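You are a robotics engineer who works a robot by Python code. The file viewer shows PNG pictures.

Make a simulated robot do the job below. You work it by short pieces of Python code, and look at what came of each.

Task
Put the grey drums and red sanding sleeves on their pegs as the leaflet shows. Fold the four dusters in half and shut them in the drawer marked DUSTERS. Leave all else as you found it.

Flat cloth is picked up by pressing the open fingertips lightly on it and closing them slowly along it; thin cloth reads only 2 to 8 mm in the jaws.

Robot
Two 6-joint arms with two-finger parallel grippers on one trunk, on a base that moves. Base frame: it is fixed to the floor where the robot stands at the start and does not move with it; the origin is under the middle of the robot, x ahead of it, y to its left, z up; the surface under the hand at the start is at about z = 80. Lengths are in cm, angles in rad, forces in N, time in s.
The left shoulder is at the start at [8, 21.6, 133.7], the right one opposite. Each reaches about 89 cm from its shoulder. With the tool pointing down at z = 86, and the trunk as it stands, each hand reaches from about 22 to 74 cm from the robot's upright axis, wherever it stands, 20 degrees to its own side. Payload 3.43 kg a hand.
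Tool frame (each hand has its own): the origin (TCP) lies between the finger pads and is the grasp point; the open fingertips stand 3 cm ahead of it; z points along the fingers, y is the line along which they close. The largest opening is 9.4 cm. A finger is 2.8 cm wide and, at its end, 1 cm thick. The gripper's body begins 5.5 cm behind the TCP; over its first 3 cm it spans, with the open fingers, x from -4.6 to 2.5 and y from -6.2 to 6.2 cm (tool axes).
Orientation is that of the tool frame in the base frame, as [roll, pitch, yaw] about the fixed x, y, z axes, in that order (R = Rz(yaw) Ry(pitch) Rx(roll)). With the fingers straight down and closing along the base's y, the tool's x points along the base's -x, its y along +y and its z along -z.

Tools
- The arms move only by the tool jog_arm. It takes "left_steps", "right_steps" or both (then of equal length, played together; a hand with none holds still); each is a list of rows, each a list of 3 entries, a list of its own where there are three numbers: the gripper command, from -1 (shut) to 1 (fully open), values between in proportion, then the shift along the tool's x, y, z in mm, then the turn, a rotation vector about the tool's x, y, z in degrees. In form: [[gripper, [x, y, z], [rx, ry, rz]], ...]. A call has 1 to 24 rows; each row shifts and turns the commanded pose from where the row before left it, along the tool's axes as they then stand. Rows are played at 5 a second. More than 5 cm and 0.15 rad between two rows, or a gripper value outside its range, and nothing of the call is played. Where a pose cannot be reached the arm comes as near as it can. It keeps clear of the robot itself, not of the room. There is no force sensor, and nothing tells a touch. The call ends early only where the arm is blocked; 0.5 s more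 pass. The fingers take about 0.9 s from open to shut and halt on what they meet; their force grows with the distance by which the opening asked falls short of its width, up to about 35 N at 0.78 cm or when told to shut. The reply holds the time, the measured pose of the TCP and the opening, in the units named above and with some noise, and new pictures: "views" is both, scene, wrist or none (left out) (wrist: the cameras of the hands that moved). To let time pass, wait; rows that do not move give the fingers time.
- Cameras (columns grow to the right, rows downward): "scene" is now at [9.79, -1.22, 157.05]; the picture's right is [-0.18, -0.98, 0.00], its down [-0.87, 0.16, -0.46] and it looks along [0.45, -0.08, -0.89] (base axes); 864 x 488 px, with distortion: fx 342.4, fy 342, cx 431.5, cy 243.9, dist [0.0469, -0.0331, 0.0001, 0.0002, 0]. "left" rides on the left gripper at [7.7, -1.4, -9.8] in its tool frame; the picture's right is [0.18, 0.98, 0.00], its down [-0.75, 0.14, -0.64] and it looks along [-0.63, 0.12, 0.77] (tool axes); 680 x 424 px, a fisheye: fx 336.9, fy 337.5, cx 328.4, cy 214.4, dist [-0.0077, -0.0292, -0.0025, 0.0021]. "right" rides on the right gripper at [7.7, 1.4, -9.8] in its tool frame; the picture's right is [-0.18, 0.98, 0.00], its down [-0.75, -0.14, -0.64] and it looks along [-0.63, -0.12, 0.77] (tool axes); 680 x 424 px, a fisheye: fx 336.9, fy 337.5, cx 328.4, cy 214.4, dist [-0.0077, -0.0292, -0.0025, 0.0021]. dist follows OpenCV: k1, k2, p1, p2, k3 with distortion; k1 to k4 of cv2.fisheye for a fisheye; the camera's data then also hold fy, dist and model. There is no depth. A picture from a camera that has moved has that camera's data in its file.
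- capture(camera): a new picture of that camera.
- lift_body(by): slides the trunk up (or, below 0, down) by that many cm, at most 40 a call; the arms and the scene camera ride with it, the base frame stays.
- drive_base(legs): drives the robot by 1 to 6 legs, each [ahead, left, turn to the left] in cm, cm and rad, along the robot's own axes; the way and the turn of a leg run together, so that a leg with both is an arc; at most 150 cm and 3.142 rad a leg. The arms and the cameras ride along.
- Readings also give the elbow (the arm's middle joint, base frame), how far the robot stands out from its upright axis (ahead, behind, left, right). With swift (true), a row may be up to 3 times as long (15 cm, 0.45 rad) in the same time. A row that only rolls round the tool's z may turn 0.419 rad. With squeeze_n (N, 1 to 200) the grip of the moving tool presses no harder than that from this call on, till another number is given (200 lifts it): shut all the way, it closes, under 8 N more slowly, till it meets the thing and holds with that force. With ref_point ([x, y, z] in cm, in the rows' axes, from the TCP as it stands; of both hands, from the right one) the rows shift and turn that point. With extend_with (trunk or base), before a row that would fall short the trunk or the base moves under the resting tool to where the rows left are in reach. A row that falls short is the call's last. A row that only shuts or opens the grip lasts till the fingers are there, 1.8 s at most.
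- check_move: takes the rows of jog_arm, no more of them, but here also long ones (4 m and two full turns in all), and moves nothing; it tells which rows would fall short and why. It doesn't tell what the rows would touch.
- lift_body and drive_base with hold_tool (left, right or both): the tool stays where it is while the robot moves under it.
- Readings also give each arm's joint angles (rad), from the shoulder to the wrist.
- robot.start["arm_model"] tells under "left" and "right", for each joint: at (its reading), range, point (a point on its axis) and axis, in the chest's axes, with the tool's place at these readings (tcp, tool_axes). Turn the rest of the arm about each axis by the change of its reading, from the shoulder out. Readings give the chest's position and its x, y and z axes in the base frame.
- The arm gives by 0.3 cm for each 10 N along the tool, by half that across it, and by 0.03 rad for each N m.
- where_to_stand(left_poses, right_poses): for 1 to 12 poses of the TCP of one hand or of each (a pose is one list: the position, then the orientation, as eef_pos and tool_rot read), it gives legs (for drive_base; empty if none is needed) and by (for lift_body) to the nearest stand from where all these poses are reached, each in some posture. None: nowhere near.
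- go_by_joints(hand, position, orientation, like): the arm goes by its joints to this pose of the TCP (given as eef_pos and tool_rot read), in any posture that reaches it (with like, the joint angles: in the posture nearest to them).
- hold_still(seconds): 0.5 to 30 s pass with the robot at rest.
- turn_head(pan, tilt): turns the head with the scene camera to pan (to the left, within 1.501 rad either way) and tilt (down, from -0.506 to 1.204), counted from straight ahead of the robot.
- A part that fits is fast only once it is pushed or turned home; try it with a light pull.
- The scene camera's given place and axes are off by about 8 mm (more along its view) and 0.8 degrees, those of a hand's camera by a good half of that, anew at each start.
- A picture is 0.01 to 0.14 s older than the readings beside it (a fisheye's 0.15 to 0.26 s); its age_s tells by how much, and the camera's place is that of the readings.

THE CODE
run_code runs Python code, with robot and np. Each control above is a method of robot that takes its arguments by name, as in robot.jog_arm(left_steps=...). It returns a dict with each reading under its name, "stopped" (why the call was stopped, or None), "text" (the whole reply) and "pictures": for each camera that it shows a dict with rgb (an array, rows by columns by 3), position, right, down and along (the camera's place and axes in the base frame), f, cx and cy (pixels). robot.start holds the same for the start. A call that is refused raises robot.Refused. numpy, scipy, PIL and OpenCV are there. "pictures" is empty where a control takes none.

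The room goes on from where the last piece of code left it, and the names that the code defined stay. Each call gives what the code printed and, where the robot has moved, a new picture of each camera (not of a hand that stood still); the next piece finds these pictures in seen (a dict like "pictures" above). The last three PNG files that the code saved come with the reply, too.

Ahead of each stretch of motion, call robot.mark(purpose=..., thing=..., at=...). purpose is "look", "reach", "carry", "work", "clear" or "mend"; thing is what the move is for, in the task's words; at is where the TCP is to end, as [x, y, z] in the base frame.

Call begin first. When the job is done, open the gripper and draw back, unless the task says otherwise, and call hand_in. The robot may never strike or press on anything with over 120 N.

Request:
begin()

```text
The code runs in /workdir/runs/start0.
time_s: 0.0
left_eef_pos: [41.42, 20.44, 86.66]
left_tool_rot: [3.14, 0.0, 3.14]
left_finger_gap: 9.42
left_joint angles: [-0.031, -0.024, 0.0, 2.023, 0.0, -1.998, 0.031]
left_elbow: [10.78, 21.37, 97.44]
right_eef_pos: [51.13, -24.79, 89.18]
right_tool_rot: [-3.141, -0.001, 3.141]
right_finger_gap: 9.41
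right_joint angles: [0.075, 0.258, 0.0, 1.749, 0.0, -2.007, -0.075]
right_elbow: [20.7, -22.59, 99.75]
trunk travel left (down, up): [-66.9, 17.1]
robot x, y, heading: [-0.08, 0.28, -0.002]
stands out: [55.7, 33.2, 30.4, 31.0]
chest position: [-0.07, 0.06, 133.74]
chest axes: [[1.0, 0.0, -0.0002], [0.0, 1.0, 0.0], [0.0002, 0.0, 1.0]]
head pan, tilt: [-0.18, 1.091]
at 0 s; pictures: scene, right, left
```

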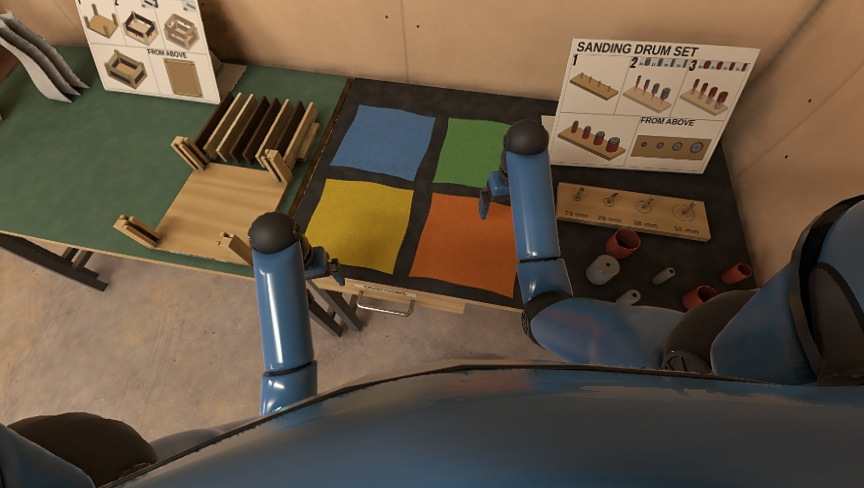

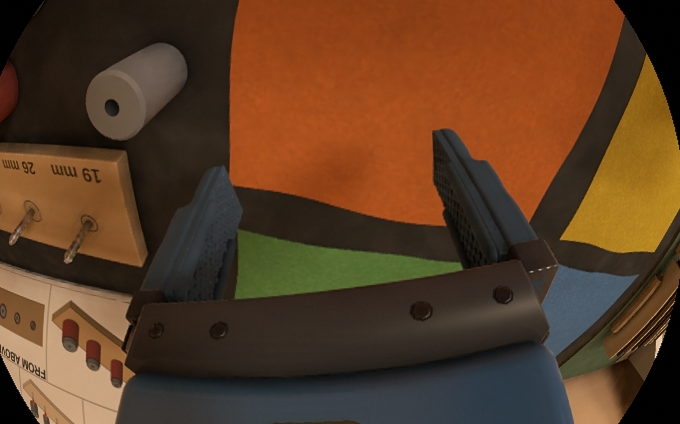

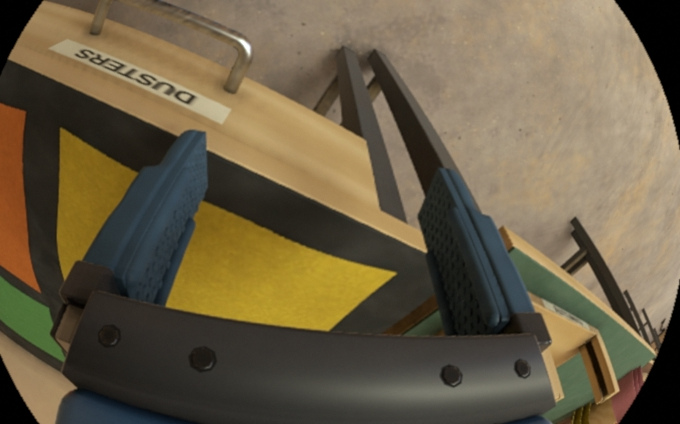

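```python
import cv2, json, os
from PIL import Image
s=robot.start
print(s.keys())
for k,v in s.items():
    if k not in('pictures','text'): print(k,v)
for c,p in s['pictures'].items():
    print(c,{k:v for k,v in p.items() if k!='rgb'})
def save(img,name,box=None,sc=1):
    im=Image.fromarray(img)
    if box: im=im.crop(box)
    if sc!=1: im=im.resize((int(im.width*sc),int(im.height*sc)),Image.LANCZOS)
    im.save(name)
save(s['pictures']['scene']['rgb'],'a.png',(530,20,790,200),5)
save(s['pictures']['scene']['rgb'],'b.png',(530,160,790,340),5)
save(s['pictures']['scene']['rgb'],'c.png',(260,60,560,360),4)
print(os.getcwd(), os.listdir('.'))
```

```text
dict_keys(['stopped', 'text', 'time_s', 'left_eef_pos', 'left_tool_rot', 'left_finger_gap', 'left_joint angles', 'left_elbow', 'right_eef_pos', 'right_tool_rot', 'right_finger_gap', 'right_joint angles', 'right_elbow', 'trunk travel left (down, up)', 'robot x, y, heading', 'stands out', 'chest position', 'chest axes', 'head pan, tilt', 'pictures', 'arm_model'])
stopped None
time_s 0.0
left_eef_pos [41.42, 20.44, 86.66]
left_tool_rot [3.14, 0.0, 3.14]
left_finger_gap 9.42
left_joint angles [-0.031, -0.024, 0.0, 2.023, 0.0, -1.998, 0.031]
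left_elbow [10.78, 21.37, 97.44]
right_eef_pos [51.13, -24.79, 89.18]
right_tool_rot [-3.141, -0.001, 3.141]
right_finger_gap 9.41
right_joint angles [0.075, 0.258, 0.0, 1.749, 0.0, -2.007, -0.075]
right_elbow [20.7, -22.59, 99.75]
trunk travel left (down, up) [-66.9, 17.1]
robot x, y, heading [-0.08, 0.28, -0.002]
stands out [55.7, 33.2, 30.4, 31.0]
chest position [-0.07, 0.06, 133.74]
chest axes [[1.0, 0.0, -0.0002], [0.0, 1.0, 0.0], [0.0002, 0.0, 1.0]]
head pan, tilt [-0.18, 1.091]
arm_model {'left': {'at': [-0.03124, -0.02426, 0.0, 2.02284, 0.00017, -1.99805, 0.03176], 'range': [[-1.8675, 1.8675], [-1.15192, 2.16421], [0.0, 0.0], [0.03491, 2.56563], [-2.86234, 2.86234], [-2.00713, 2.00713], [-3.00197, 3.00197]], 'point': [[7.97, 21.56, 10.21], [7.97, 21.56, 0.02], [7.71, 21.57, -10.85], [10.8, 21.48, -36.3], [21.58, 21.14, -35.45], [41.21, 20.53, -26.49], [41.22, 20.52, -33.49]], 'axis': [[-0.0002, 0.0, 1.0], [-0.0312, -0.9995, 0.0], [0.0, 0.0, 0.0], [-0.0312, -0.9995, 0.0], [-0.9093, 0.0284, -0.4151], [-0.0313, -0.9995, 0.0002], [-0.0008, 0.0002, 1.0]], 'slides': [False, False, False, False, False, False, False], 'tcp': [41.23, 20.52, -46.99], 'tool_axes': [[-1.0, -0.0005, -0.0007], [-0.0005, 1.0, -0.0002], [0.0008, -0.0002, -1.0]]}, 'right': {'at': [0.07418, 0.25866, 0.0, 1.74899, 0.0, -2.00748, -0.07418], 'range': [[-1.8675, 1.8675], [-1.15192, 2.16421], [0.0, 0.0], [0.03491, 2.56563], [-2.86234, 2.86234], [-2.00713, 2.00713], [-3.00197, 3.00197]], 'point': [[7.97, -21.56, 10.21], [7.97, -21.56, 0.02], [10.75, -21.77, -10.49], [20.79, -22.51, -34.07], [31.54, -23.31, -33.12], [51.05, -24.76, -23.98], [51.05, -24.76, -30.98]], 'axis': [[0.0002, 0.0, -1.0], [-0.0741, -0.9972, 0.0], [0.0, 0.0, 0.0], [-0.0741, -0.9972, 0.0], [0.9035, -0.0672, 0.4232], [-0.0742, -0.9972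, 0.0], [0.0002, -0.0001, -1.0]], 'slides': [False, False, False, False, False, False, False], 'tcp': [51.05, -24.76, -44.48], 'tool_axes': [[-1.0, 0.0, -0.0002], [0.0, 1.0, -0.0001], [0.0002, -0.0001, -1.0]]}}
scene {'position': array([  9.79,  -1.22, 157.05]), 'right': array([-0.1781, -0.984 ,  0.    ]), 'down': array([-0.8727,  0.1579, -0.4621]), 'along': array([ 0.4547, -0.0823, -0.8868]), 'f': 342.4, 'cx': 431.5, 'cy': 243.9, 'fy': 342.0, 'dist': array([ 0.0469, -0.0331,  0.0001,  0.0002,  0.    ]), 'model': 'radial', 'age_s': 0.038}
right {'position': array([ 43.33, -23.29,  99.01]), 'right': array([ 0.1848,  0.9828, -0.0013]), 'down': array([ 0.7534, -0.1409,  0.6423]), 'along': array([ 0.631 , -0.1196, -0.7665]), 'f': 336.9, 'cx': 328.4, 'cy': 214.4, 'fy': 337.5, 'dist': array([-0.0077, -0.0292, -0.0025,  0.0021]), 'model': 'fisheye', 'age_s': 0.24}
left {'position': array([33.59, 18.95, 96.46]), 'right': array([-1.862e-01,  9.825e-01, -2.000e-04]), 'down': array([0.7535, 0.1429, 0.6418]), 'along': array([ 0.6306,  0.1194, -0.7669]), 'f': 336.9, 'cx': 328.4, 'cy': 214.4, 'fy': 337.5, 'dist': array([-0.0077, -0.0292, -0.0025,  0.0021]), 'model': 'fisheye', 'age_s': 0.24}
/workdir/runs/start0 ['now.json', '.link', '.new', 'a.png', '.mark', 'c.png', '.shown', 'printed.txt', 'pics', 'b.png']
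at 0 s; pictures: a.png, b.png, c.png
```

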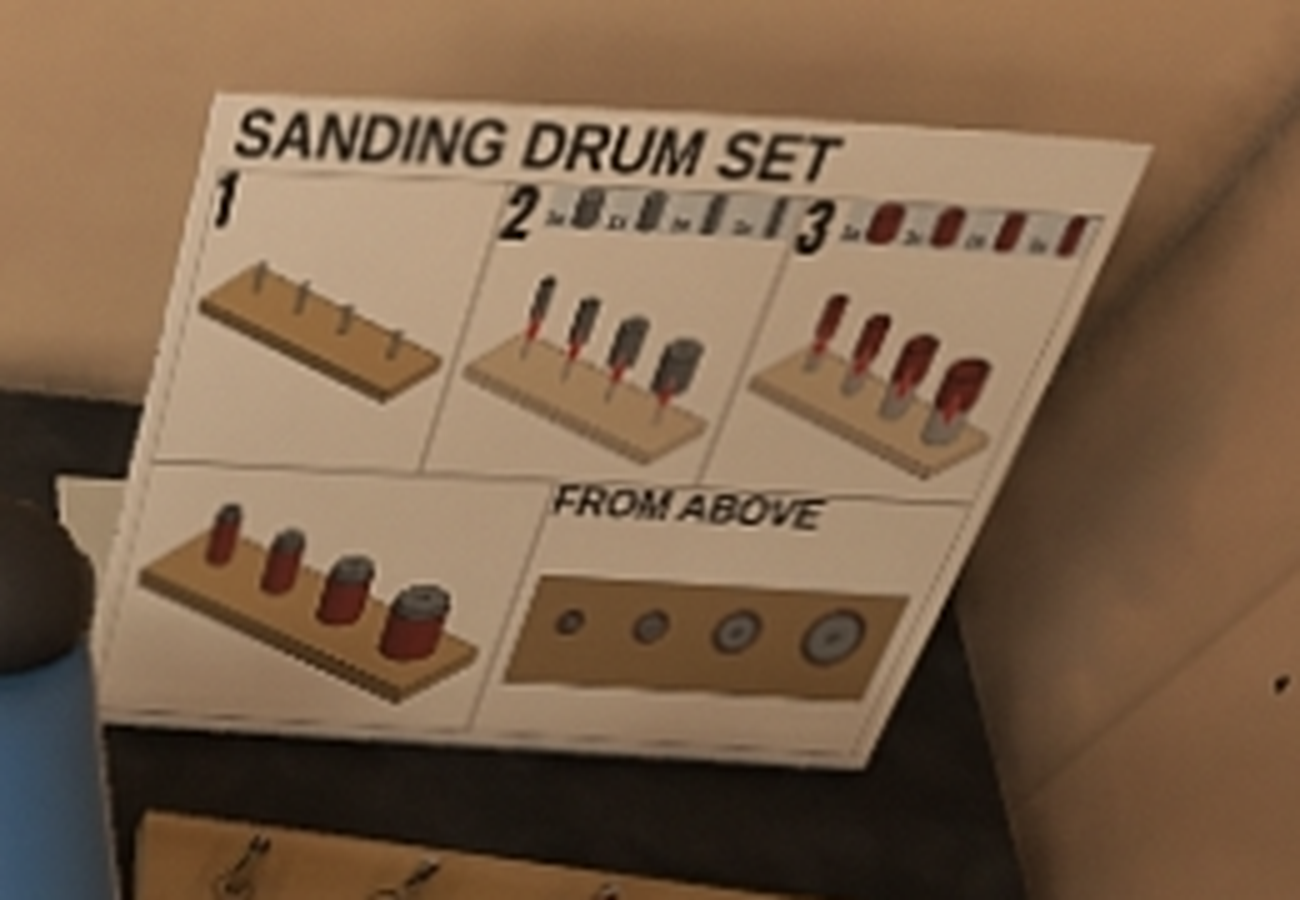

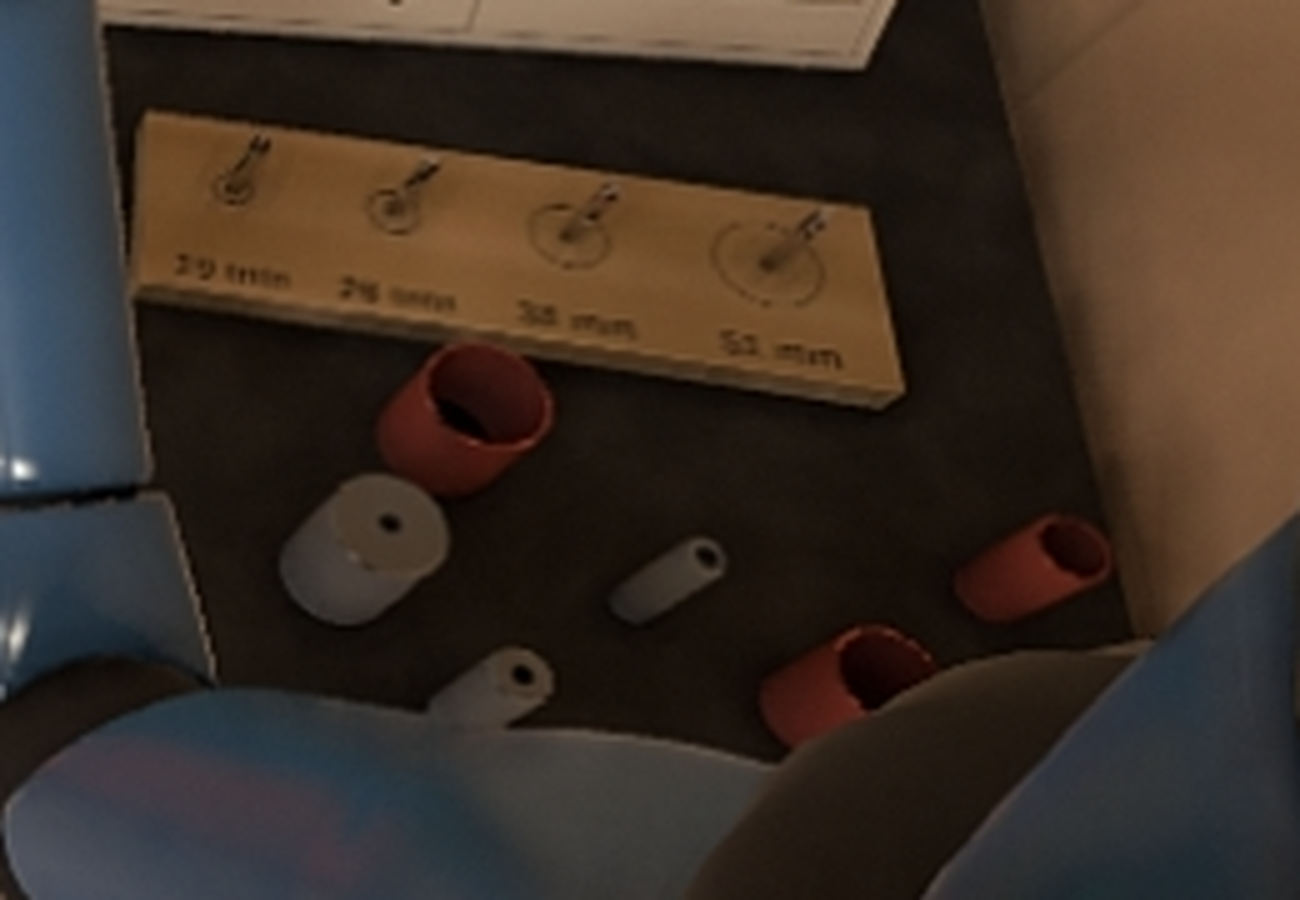

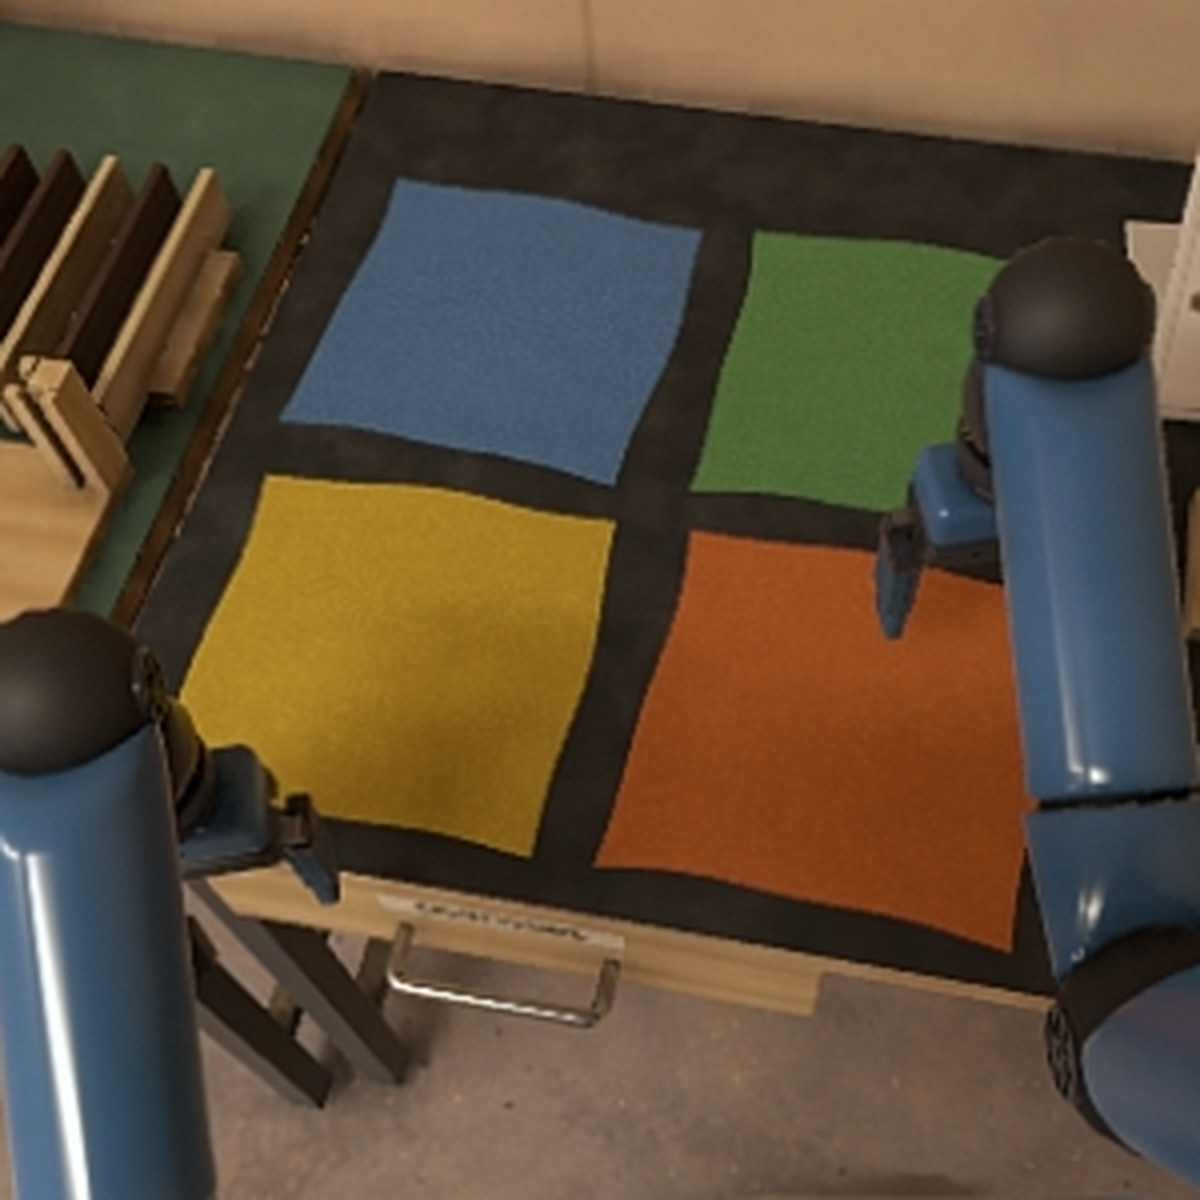

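```python
from scipy.spatial.transform import Rotation as Rot
from scipy.optimize import least_squares
np.set_printoptions(precision=2,suppress=True,linewidth=160)
def KD(p):
    return np.array([[p['f'],0,p['cx']],[0,p['fy'],p['cy']],[0,0,1.]]),np.array(p['dist'],float)
def camR(p):
    M=np.array([p['right'],p['down'],p['along']],float).T
    U,_,Vt=np.linalg.svd(M); return U@Vt
def rays(p,uv):
    uv=np.array(uv,float).reshape(-1,1,2);K,D=KD(p)
    if p['model']=='fisheye':
        x=(uv[:,0,0]-p['cx'])/p['f'];y=(uv[:,0,1]-p['cy'])/p['fy'];td=np.hypot(x,y)+1e-12;t=td.copy()
        for i in range(20):
            g=t*(1+D[0]*t**2+D[1]*t**4+D[2]*t**6+D[3]*t**8)-td
            dg=1+3*D[0]*t**2+5*D[1]*t**4+7*D[2]*t**6+9*D[3]*t**8
            t=t-g/dg
        d=np.c_[np.sin(t)*x/td,np.sin(t)*y/td,np.cos(t)]
    else:
        n=cv2.undistortPointsIter(uv,K,D,None,None,(3,100,1e-9)).reshape(-1,2)
        d=np.c_[n,np.ones(len(n))]
    d=d@camR(p).T
    return d/np.linalg.norm(d,axis=1,keepdims=True)
def onz(p,uv,z):
    d=rays(p,uv);o=np.array(p['position']);t=(z-o[2])/d[:,2]
    return o+d*t[:,None]
def proj(p,X):
    X=np.array(X,float).reshape(-1,3);c=(X-p['position'])@camR(p);K,D=KD(p)
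    if p['model']=='fisheye':
        r=np.hypot(c[:,0],c[:,1])+1e-12;t=np.arctan2(r,c[:,2]);td=t*(1+D[0]*t**2+D[1]*t**4+D[2]*t**6+D[3]*t**8)
        return np.c_[p['f']*td*c[:,0]/r+p['cx'],p['fy']*td*c[:,1]/r+p['cy']]
    return cv2.projectPoints(c,np.zeros(3),np.zeros(3),K,D)[0].reshape(-1,2)
def tri(obs):
    A=np.zeros((3,3));b=np.zeros(3)
    for p,uv in obs:
        d=rays(p,uv)[0];M=np.eye(3)-np.outer(d,d);A+=M;b+=M@p['position']
    X=np.linalg.solve(A,b)
    return X,[ (proj(p,X)[0]-uv).round(1).tolist() for p,uv in obs]
def ortho(p,z,x0,x1,y0,y1,ppc=10,grid=5):
    xs=np.arange(x1,x0,-1/ppc);ys=np.arange(y1,y0,-1/ppc)
    X,Y=np.meshgrid(xs,ys,indexing='ij')
    P=np.c_[X.ravel(),Y.ravel(),np.full(X.size,z)]
    uv=proj(p,P).astype(np.float32).reshape(X.shape+(2,))
    im=cv2.remap(p['rgb'],uv[...,0],uv[...,1],cv2.INTER_CUBIC)
    if grid:
        for x in np.arange(np.ceil(x0/grid)*grid,x1,grid):
            r=int(round((x1-x)*ppc));im[r:r+1,::3]=255;cv2.putText(im,'%g'%x,(2,r-2),0,0.4,(255,255,0),1)
        for y in np.arange(np.ceil(y0/grid)*grid,y1,grid):
            c=int(round((y1-y)*ppc));im[::3,c:c+1]=255;cv2.putText(im,'%g'%y,(c+2,12),0,0.4,(255,255,0),1)
    return im
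P0=s['pictures']
Image.fromarray(ortho(P0['scene'],80,10,105,-100,40,10)).save('a.png')
# cloth corners in two cameras
print(tri([(P0['scene'],(260+533/4,60+855/4)),(P0['left'],(60,127))]))
print(tri([(P0['scene'],(260+613/4,60+521/4)),(P0['right'],(561,239))]))
print(tri([(P0['scene'],(260+403/4,60+930/4)),(P0['left'],(231,88))]))
print(tri([(P0['scene'],(260+610/4,60+965/4)),(P0['left'],(96,30))]))
print(tri([(P0['scene'],(530+258/5,160+145/5)),(P0['right'],(68,259))]))
print(tri([(P0['scene'],(530+428/5,160+165/5)),(P0['right'],(13,241))]))
print(onz(P0['right'],[(112,107)],86))
```

```text
(array([42.96,  2.22, 79.94]), [[-0.0, -0.1], [-0.0, -0.4]])
(array([64.96, -6.12, 81.55]), [[-0.3, 1.7], [-1.0, 5.0]])
(array([44.15, 12.13, 68.09]), [[-0.0, -0.0], [0.0, -0.0]])
(array([38.37, -1.31, 70.01]), [[-0.0, 0.6], [-0.6, 1.7]])
(array([ 56.33, -49.29,  84.  ]), [[-0.2, -0.5], [-0.7, -1.5]])
(array([ 53.11, -57.03,  84.33]), [[0.0, 0.2], [0.1, 0.5]])
[[ 45.72 -34.09  86.  ]]
at 0 s; pictures: a.png
```

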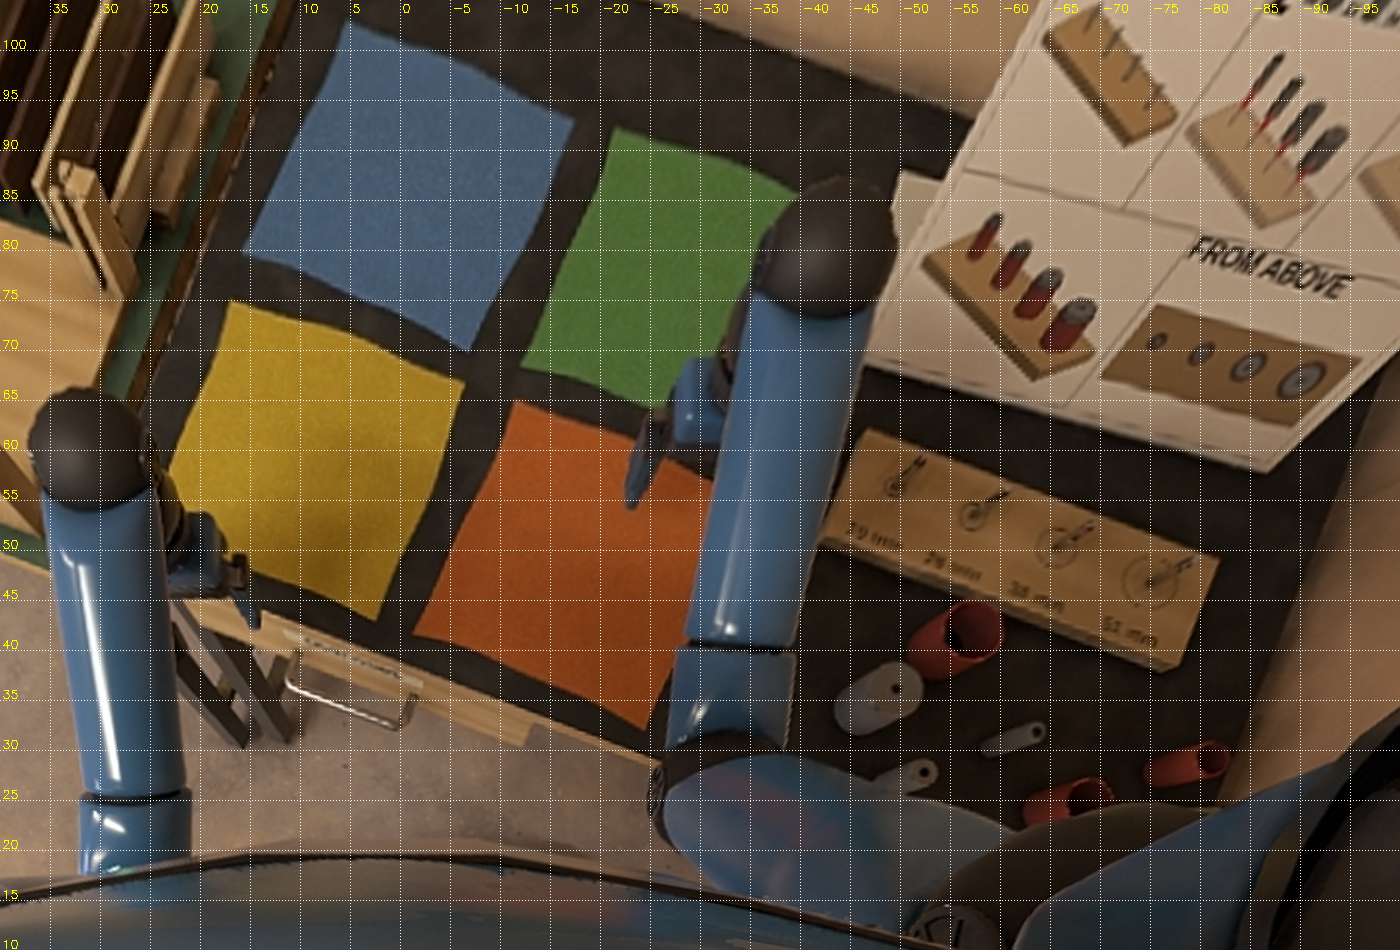

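```python
import time
rs=[robot.capture(camera='right') for i in range(6)]
print(rs[0].keys()); print(rs[0]['text'])
np.set_printoptions(precision=4)
for r in rs:
    p=r['pictures']['right']; print(r.get('time_s'),p['position'],p['along'],p['right'],r.get('right_eef_pos'),r.get('right_tool_rot'))
np.set_printoptions(precision=2)
a=np.array([r['pictures']['right']['rgb'] for r in rs],float); print(a.std(0).mean())
for poses in ([[56,-49,86,3.14,0,2.79],[46,-74,86,3.14,0,2.79],[28,-76,93,3.14,0,2.79],[27,-48,93,3.14,0,2.79]],[[92,-21,83,3.14,0,2.79]],[[102,5,83,3.14,0,2.79]]):
    try: print(robot.where_to_stand(right_poses=poses)['text'])
    except Exception as e: print(e)
print([m for m in dir(robot) if not m.startswith('_')])
```

```text
dict_keys(['stopped', 'text', 'taken', 'pictures'])
taken
None [ 43.33 -23.29  99.01] [ 0.631  -0.1196 -0.7665] [ 0.1848  0.9828 -0.0013] None None
None [ 43.33 -23.29  99.01] [ 0.631  -0.1196 -0.7665] [ 0.1848  0.9828 -0.0013] None None
None [ 43.33 -23.29  99.01] [ 0.631  -0.1196 -0.7665] [ 0.1848  0.9828 -0.0013] None None
None [ 43.33 -23.29  99.01] [ 0.631  -0.1196 -0.7665] [ 0.1848  0.9828 -0.0013] None None
None [ 43.33 -23.29  99.01] [ 0.631  -0.1196 -0.7665] [ 0.1848  0.9828 -0.0013] None None
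None [ 43.33 -23.29  99.01] [ 0.631  -0.1196 -0.7665] [ 0.1848  0.9828 -0.0013] None None
1.6294911887400383
legs: [[7.5, -30.0, 0.0]]
by: 10.0
legs: [[15.0, -15.0, 0.0], [0.0, 0.0, 1.047]]
by: -10.0
legs: None
by: None
['Refused', 'start']
at 0 s; pictures: scene
```

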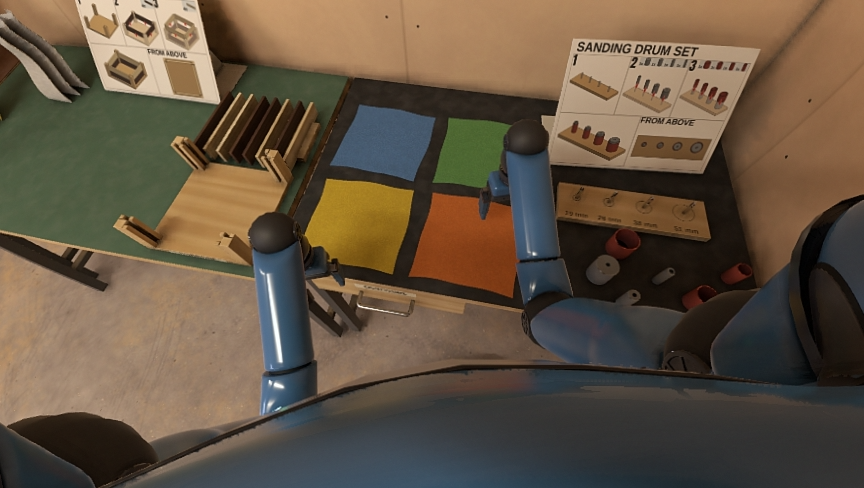

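```python
TH=np.radians(-20)
def UV(X):
    X=np.array(X,float);c,s_=np.cos(TH),np.sin(TH)
    Y=X.copy();Y[...,0]=c*X[...,0]+s_*X[...,1];Y[...,1]=-s_*X[...,0]+c*X[...,1];return Y
def XY(U):
    U=np.array(U,float);c,s_=np.cos(TH),np.sin(TH)
    Y=U.copy();Y[...,0]=c*U[...,0]-s_*U[...,1];Y[...,1]=s_*U[...,0]+c*U[...,1];return Y
LOG=[]
def show(r):
    LOG.append(r); print(r['text'])
robot.mark(purpose='reach',thing='grey drums',at=XY([63,-48,99]).tolist())
r=robot.lift_body(by=10); show(r)
r=robot.drive_base(legs=[[7.0,-25.5,-0.349]]); show(r)
```

```text
time_s: 1.8
left_eef_pos: [41.37, 20.61, 96.52]
left_tool_rot: [3.14, 0.0, 3.14]
left_finger_gap: 9.42
left_joint angles: [-0.03, -0.024, 0.0, 2.021, 0.0, -1.997, 0.031]
left_elbow: [10.6, 21.29, 107.4]
right_eef_pos: [51.15, -24.76, 99.1]
right_tool_rot: [-3.141, -0.001, 3.141]
right_finger_gap: 9.41
right_joint angles: [0.075, 0.258, 0.0, 1.749, 0.0, -2.007, -0.075]
right_elbow: [20.76, -22.54, 109.58]
trunk travel left (down, up): [-76.9, 7.1]
robot x, y, heading: [-0.08, 0.28, -0.002]
stands out: [55.7, 33.2, 30.4, 31.0]
chest position: [0.06, 0.08, 143.7]
chest axes: [[1.0, 0.0, -0.0004], [0.0, 1.0, 0.0], [0.0004, 0.0, 1.0]]
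head pan, tilt: [-0.18, 1.091]
time_s: 4.2
left_eef_pos: [48.26, -21.92, 96.63]
left_tool_rot: [3.14, 0.0, 2.793]
left_finger_gap: 9.42
left_joint angles: [-0.03, -0.024, 0.0, 2.023, 0.0, -1.998, 0.031]
left_elbow: [20.28, -10.38, 107.04]
right_eef_pos: [41.87, -67.8, 99.26]
right_tool_rot: [-3.141, -0.001, 2.79]
right_finger_gap: 9.41
right_joint angles: [0.075, 0.258, 0.0, 1.749, 0.0, -2.009, -0.075]
right_elbow: [14.14, -55.11, 109.67]
trunk travel left (down, up): [-76.9, 7.1]
robot x, y, heading: [2.65, -26.82, -0.35]
stands out: [55.7, 39.4, 35.1, 34.4]
chest position: [2.38, -27.12, 143.63]
chest axes: [[0.9392, -0.3433, -0.0006], [0.3433, 0.9392, 0.0019], [-0.0001, -0.002, 1.0]]
head pan, tilt: [-0.18, 1.091]
at 4 s; pictures: scene, right, left
```

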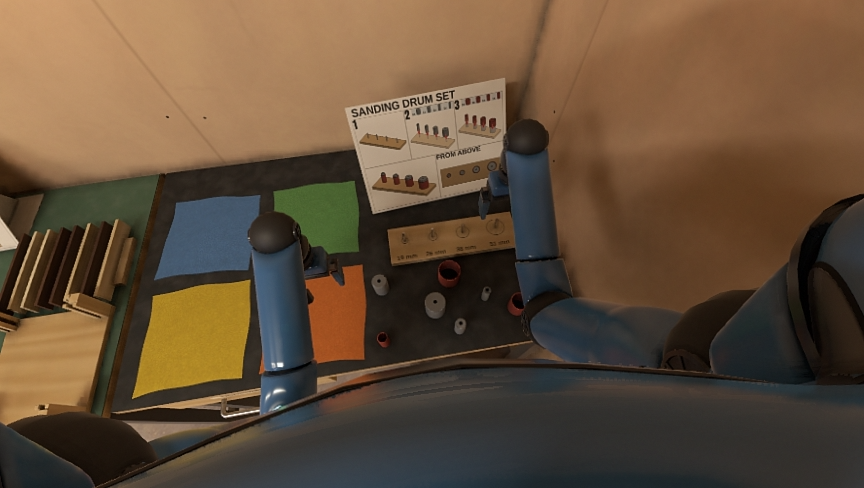

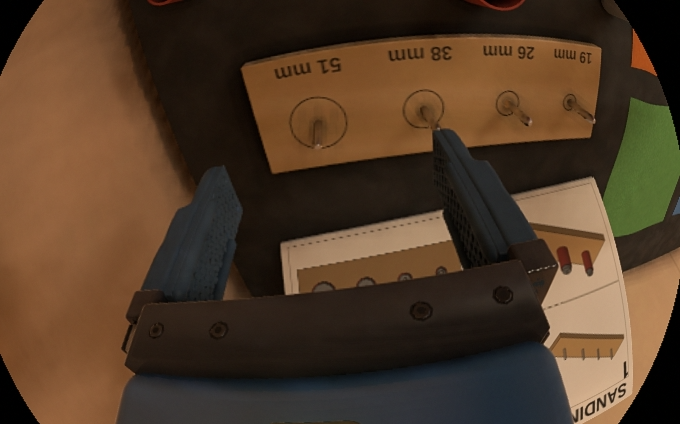

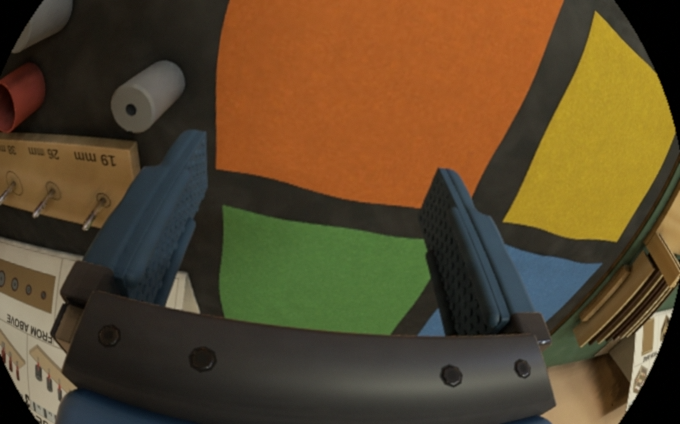

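```python
def grab(cam,n=5):
    ps=[robot.capture(camera=cam)['pictures'][cam] for i in range(n)]
    p=dict(ps[-1]);p['rgb']=np.clip(np.mean([q['rgb'] for q in ps],0)+.5,0,255).astype(np.uint8)
    p['all']=np.array([np.r_[q['position'],q['along'],q['right']] for q in ps])
    return p
def zoom(p,box,sc,name,gain=1.0,marks=None,step=10,lines=None):
    x0,y0,x1,y1=box
    M=np.array([[sc,0,-x0*sc],[0,sc,-y0*sc]],float)
    im=cv2.warpAffine(p['rgb'],M,(int((x1-x0)*sc),int((y1-y0)*sc)),flags=cv2.INTER_CUBIC)
    im=np.clip(255*(im/255.)**(1/gain),0,255).astype(np.uint8).copy()
    for x in range(int(np.ceil(x0/step)*step),x1,step):
        c=int((x-x0)*sc);cv2.line(im,(c,0),(c,6),(255,255,0),1);cv2.putText(im,str(x),(c+2,16),0,0.35,(255,255,0),1)
    for y in range(int(np.ceil(y0/step)*step),y1,step):
        c=int((y-y0)*sc);cv2.line(im,(0,c),(6,c),(255,255,0),1);cv2.putText(im,str(y),(8,c+4),0,0.35,(255,255,0),1)
    if marks is not None:
        for u,v in np.array(marks).reshape(-1,2):
            cv2.circle(im,(int((u-x0)*sc*8),int((v-y0)*sc*8)),10,(0,255,0),-1,cv2.LINE_AA,3)
    if lines is not None:
        for L in lines:
            cv2.polylines(im,[np.round((np.array(L)-[x0,y0])*sc*8).astype(np.int32)],False,(0,255,255),1,cv2.LINE_AA,3)
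    if name: Image.fromarray(im).save(name)
    return im
P1={c:grab(c) for c in('scene','right','left')}
np.set_printoptions(precision=4)
for c in P1: print(c,P1[c]['all'][[0,-1]], seen[c]['position'], r['pictures'][c]['position'])
np.set_printoptions(precision=2)
zoom(P1['scene'],(360,200,540,360),7,'a.png',1.4)
zoom(P1['right'],(230,20,620,190),4,'b.png',1.3,step=20)
zoom(P1['left'],(0,0,220,260),5,'c.png',1.3,step=20);
```

```text
scene [[ 11.15   -31.68   167.04     0.399   -0.2316  -0.8872  -0.505   -0.8631  -0.0018]
 [ 11.15   -31.68   167.04     0.399   -0.2316  -0.8872  -0.505   -0.8631  -0.0018]] [ 11.15 -31.68 167.04] [ 11.15 -31.68 167.04]
Traceback (most recent call last):
  File "code5", line 26, in <module>
    for c in P1: print(c,P1[c]['all'][[0,-1]], seen[c]['position'], r['pictures'][c]['position'])
                                                                    ~~~~~~~~~~~~~^^^
KeyError: 'right'
at 4 s; pictures: none, as the robot has not moved
```

```python
np.set_printoptions(precision=4)
for c in P1: print(c,P1[c]['all'][[0,-1]], seen[c]['position'])
np.set_printoptions(precision=2)
zoom(P1['scene'],(360,200,540,360),7,'a.png',1.4)
zoom(P1['right'],(230,20,620,190),4,'b.png',1.3,step=20)
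zoom(P1['left'],(0,0,220,260),5,'c.png',1.3,step=20);
```

```text
scene [[ 11.15   -31.68   167.04     0.399   -0.2316  -0.8872  -0.505   -0.8631  -0.0018]
 [ 11.15   -31.68   167.04     0.399   -0.2316  -0.8872  -0.505   -0.8631  -0.0018]] [ 11.15 -31.68 167.04]
right [[ 35.18   -63.9    108.96     0.5502  -0.3281  -0.7679   0.5122   0.8589  -0.0001]
 [ 35.18   -63.9    108.96     0.5502  -0.3281  -0.7679   0.5122   0.8589  -0.0001]] [ 35.18 -63.9  108.96]
left [[ 40.53   -20.89   106.43     0.6327  -0.104   -0.7674   0.164    0.9865   0.0017]
 [ 40.53   -20.89   106.43     0.6327  -0.104   -0.7674   0.164    0.9865   0.0017]] [ 40.53 -20.89 106.43]
at 4 s; pictures: a.png, b.png, c.png
```

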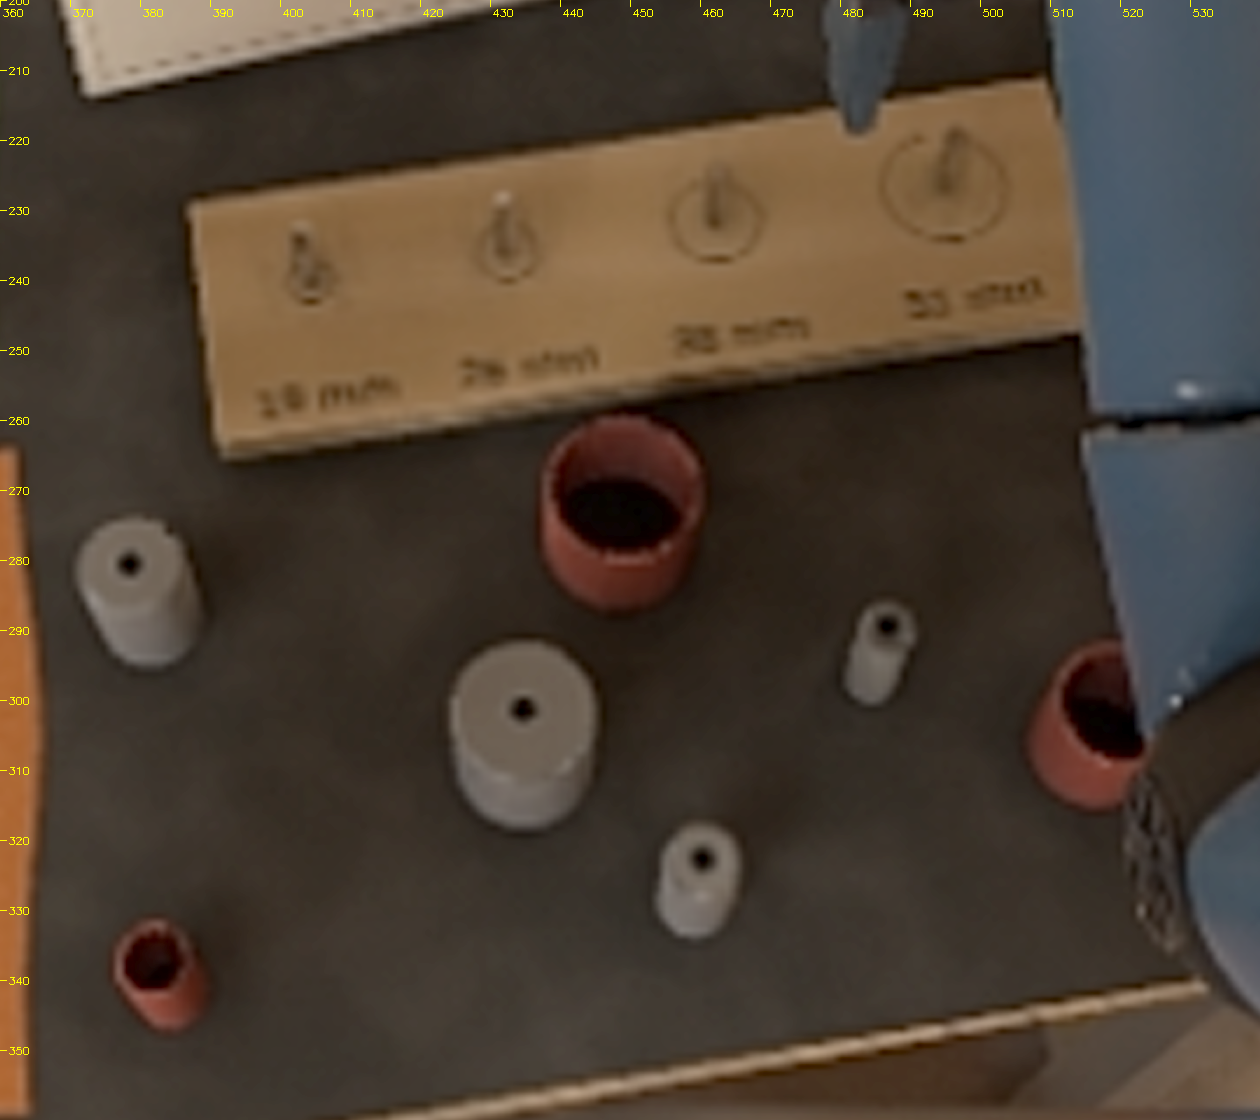

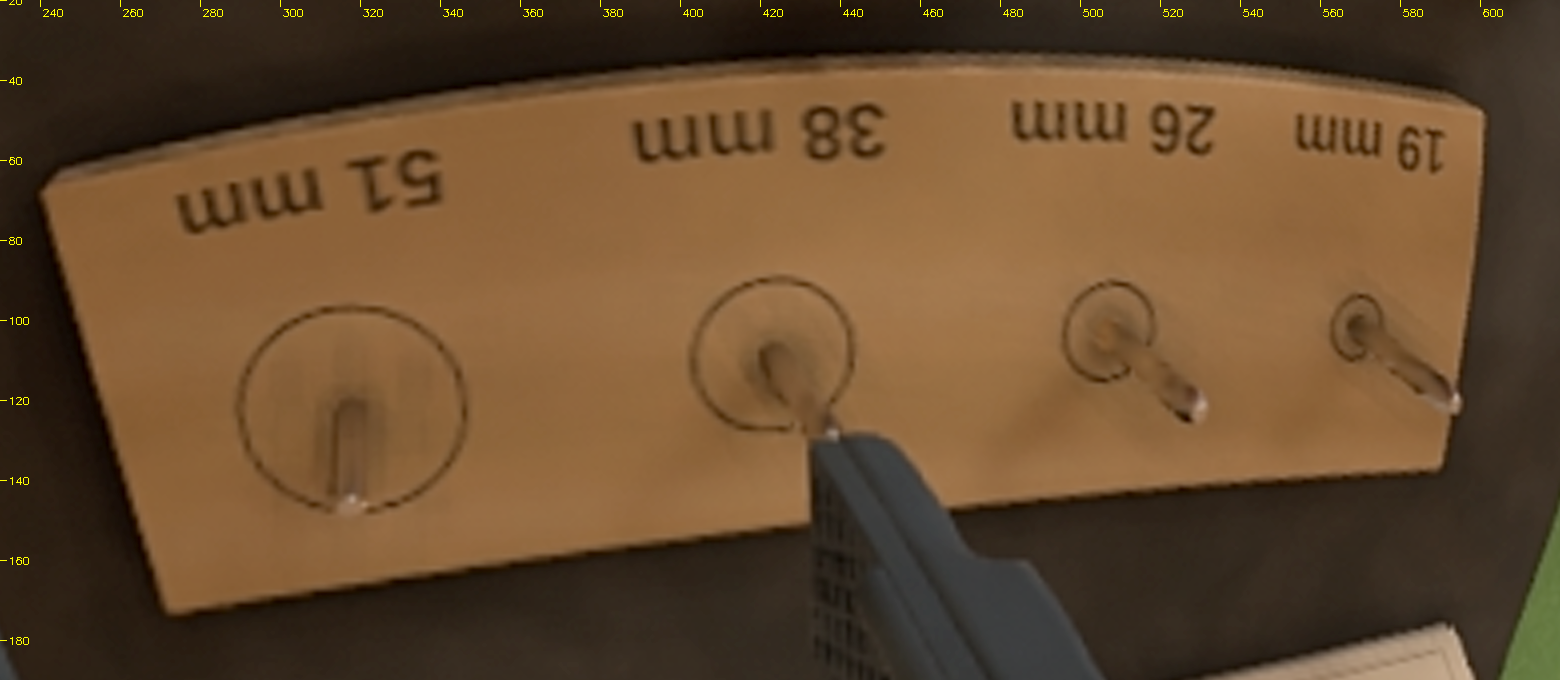

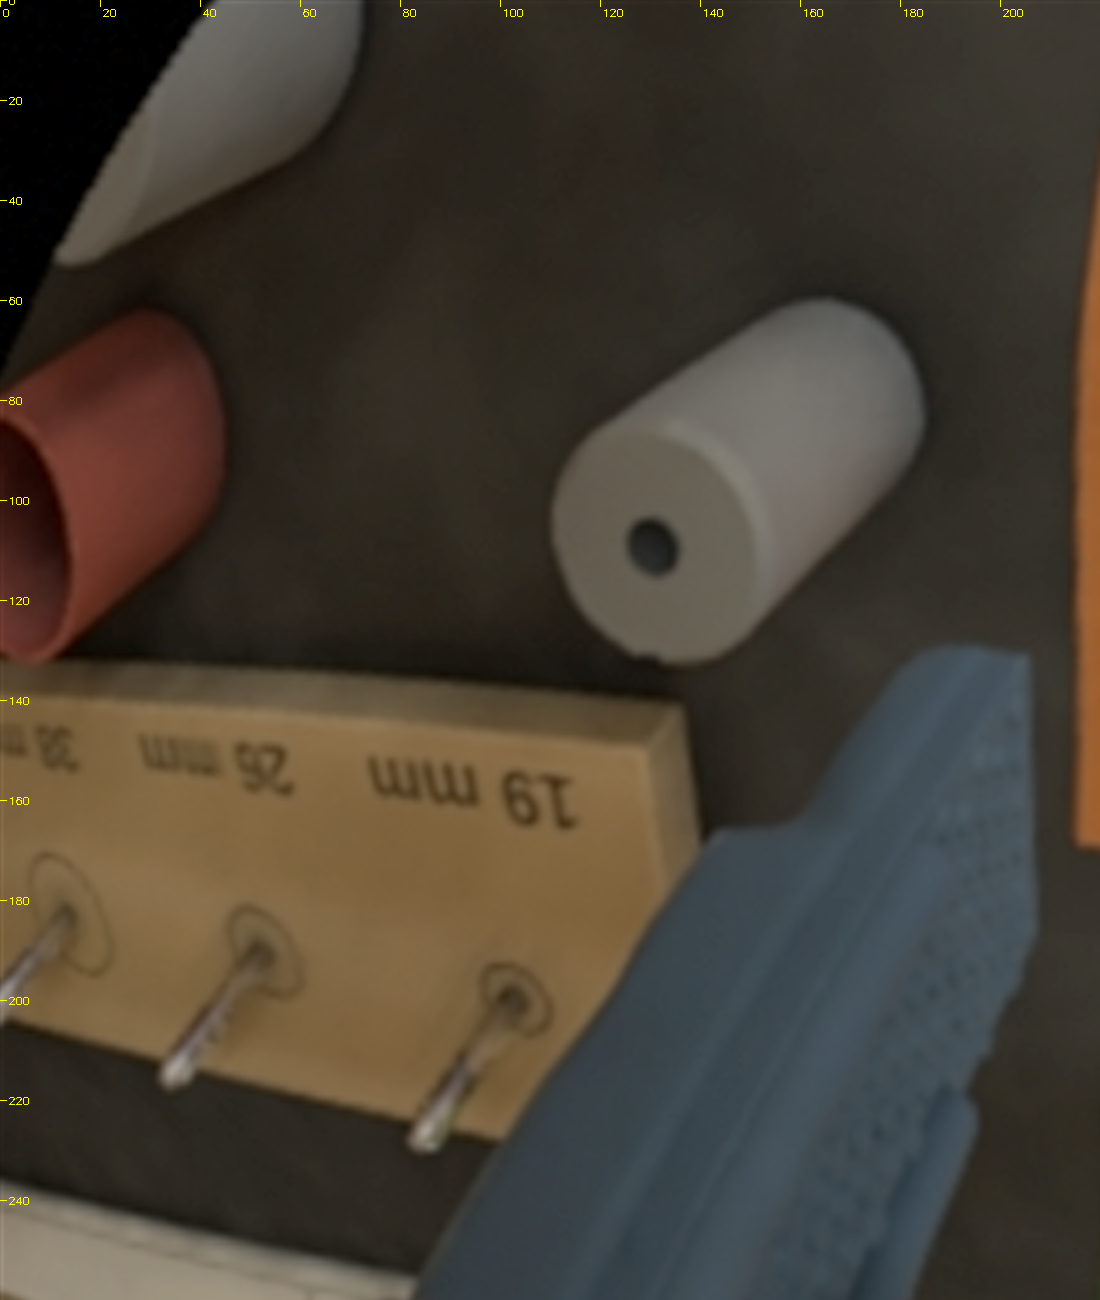

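```python
S0,R0,L0=P0['scene'],P0['right'],P0['left'];S1,R1,L1=P1['scene'],P1['right'],P1['left']
OB={'c19':[(R1,(569.2,101.8)),(L1,(103.2,200.2)),(S1,(404.4,239.7)),(S0,(530+234/5-.4,160+189/5-.4))],
'c26':[(R1,(507,102.7)),(L1,(53,190.2)),(S1,(432.6,235.4)),(S0,(530+394/5-.4,160+211/5-.4))],
'c38':[(R1,(423,108)),(L1,(14,182.8)),(S1,(462.3,231.1)),(S0,(530+569/5-.4,160+235/5-.4))],
'c51':[(R1,(318,122.3)),(S1,(495,226.7)),(S0,(530+768/5-.4,160+262/5-.4))],
'nl':[(R1,(601.2,48.5)),(L1,(129.6,149)),(S1,(391.1,263.6))],
'fl':[(R1,(590.7,137.2)),(S1,(386.9,229)),(S0,(530+146/5-.4,160+112/5-.4))],
'fr':[(R1,(272,173.5)),(S1,(509.6,210.7)),(S0,(530+869/5-.4,160+208/5-.4))],
't19':[(R1,(592,120)),(L1,(85.2,227.2))],
't26':[(R1,(527.7,121.2)),(L1,(35.2,214.8))],
'h38':[(L1,(130.6,109.4)),(S1,(378.4,280.6)),(R0,(112,107))],
'h51':[(S1,(434.7,301.1)),(S0,(530+390/5-.4,160+523/5-.4))],
'h26':[(S1,(460.3,322.6)),(S0,(530+522/5-.4,160+675/5-.4))],
'h19':[(S1,(486.7,289.3)),(S0,(530+706/5-.4,160+556/5-.4))]}
for k,o in OB.items():
    X,e=tri(o);print(k,UV(X),e)
def orthoT(p,z,u0,u1,v0,v1,ppc=10,grid=5,gain=1.2):
    us=np.arange(u1,u0,-1/ppc);vs=np.arange(v1,v0,-1/ppc)
    A,B=np.meshgrid(us,vs,indexing='ij')
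    Pw=XY(np.c_[A.ravel(),B.ravel(),np.full(A.size,z)])
    uv=proj(p,Pw).astype(np.float32).reshape(A.shape+(2,))
    im=cv2.remap(p['rgb'],uv[...,0],uv[...,1],cv2.INTER_CUBIC)
    im=np.clip(255*(im/255.)**(1/gain),0,255).astype(np.uint8).copy()
    if grid:
        for x in np.arange(np.ceil(u0/grid)*grid,u1,grid):
            r=int(round((u1-x)*ppc));im[r:r+1,::4]=255;cv2.putText(im,'%g'%x,(2,r-2),0,0.4,(255,255,0),1)
        for y in np.arange(np.ceil(v0/grid)*grid,v1,grid):
            c=int(round((v1-y)*ppc));im[::4,c:c+1]=255;cv2.putText(im,'%g'%y,(c+2,12),0,0.4,(255,255,0),1)
    return im
Image.fromarray(orthoT(R1,81.6,58,78,-62,-18,35,2)).save('a.png')
Image.fromarray(orthoT(S1,80,30,100,-75,45,12,5)).save('b.png')
```

```text
c19 [ 67.28 -26.2   82.57] [[-0.0, 3.8], [-2.0, -0.0], [-1.0, -0.0], [-0.3, 1.7]]
c26 [ 67.02 -34.11  82.79] [[-1.0, 4.1], [-1.9, 0.9], [-1.2, 0.2], [-0.3, 1.8]]
c38 [ 66.72 -42.42  83.07] [[-2.7, 5.1], [-2.1, 0.8], [-1.7, 0.3], [-0.7, 1.8]]
c51 [ 65.48 -51.09  85.05] [[-3.0, 2.6], [-2.2, 0.1], [1.6, 1.1]]
nl [ 60.91 -21.64  82.03] [[-1.1, -0.5], [-1.4, 0.1], [-0.8, -0.0]]
fl [ 71.57 -21.88  82.61] [[0.5, 3.4], [-0.7, -0.1], [0.5, 1.7]]
fr [ 69.44 -56.18  85.28] [[-5.7, 5.3], [-2.8, 0.9], [1.0, 1.0]]
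t19 [ 67.17 -26.02  86.57] [[1.1, 2.7], [-0.2, -2.7]]
t26 [ 66.88 -33.86  86.73] [[1.2, 3.0], [-0.2, -2.4]]
h38 [ 55.43 -18.28  84.66] [[9.9, -1.1], [0.4, 0.2], [-12.5, 3.2]]
h51 [ 47.09 -31.15  86.73] [[-0.6, -0.8], [0.5, 1.0]]
h26 [ 40.83 -36.14  86.71] [[-0.6, -0.8], [0.5, 1.0]]
h19 [ 47.62 -44.25  87.11] [[-0.6, -0.7], [0.5, 1.0]]
at 4 s; pictures: a.png, b.png
```

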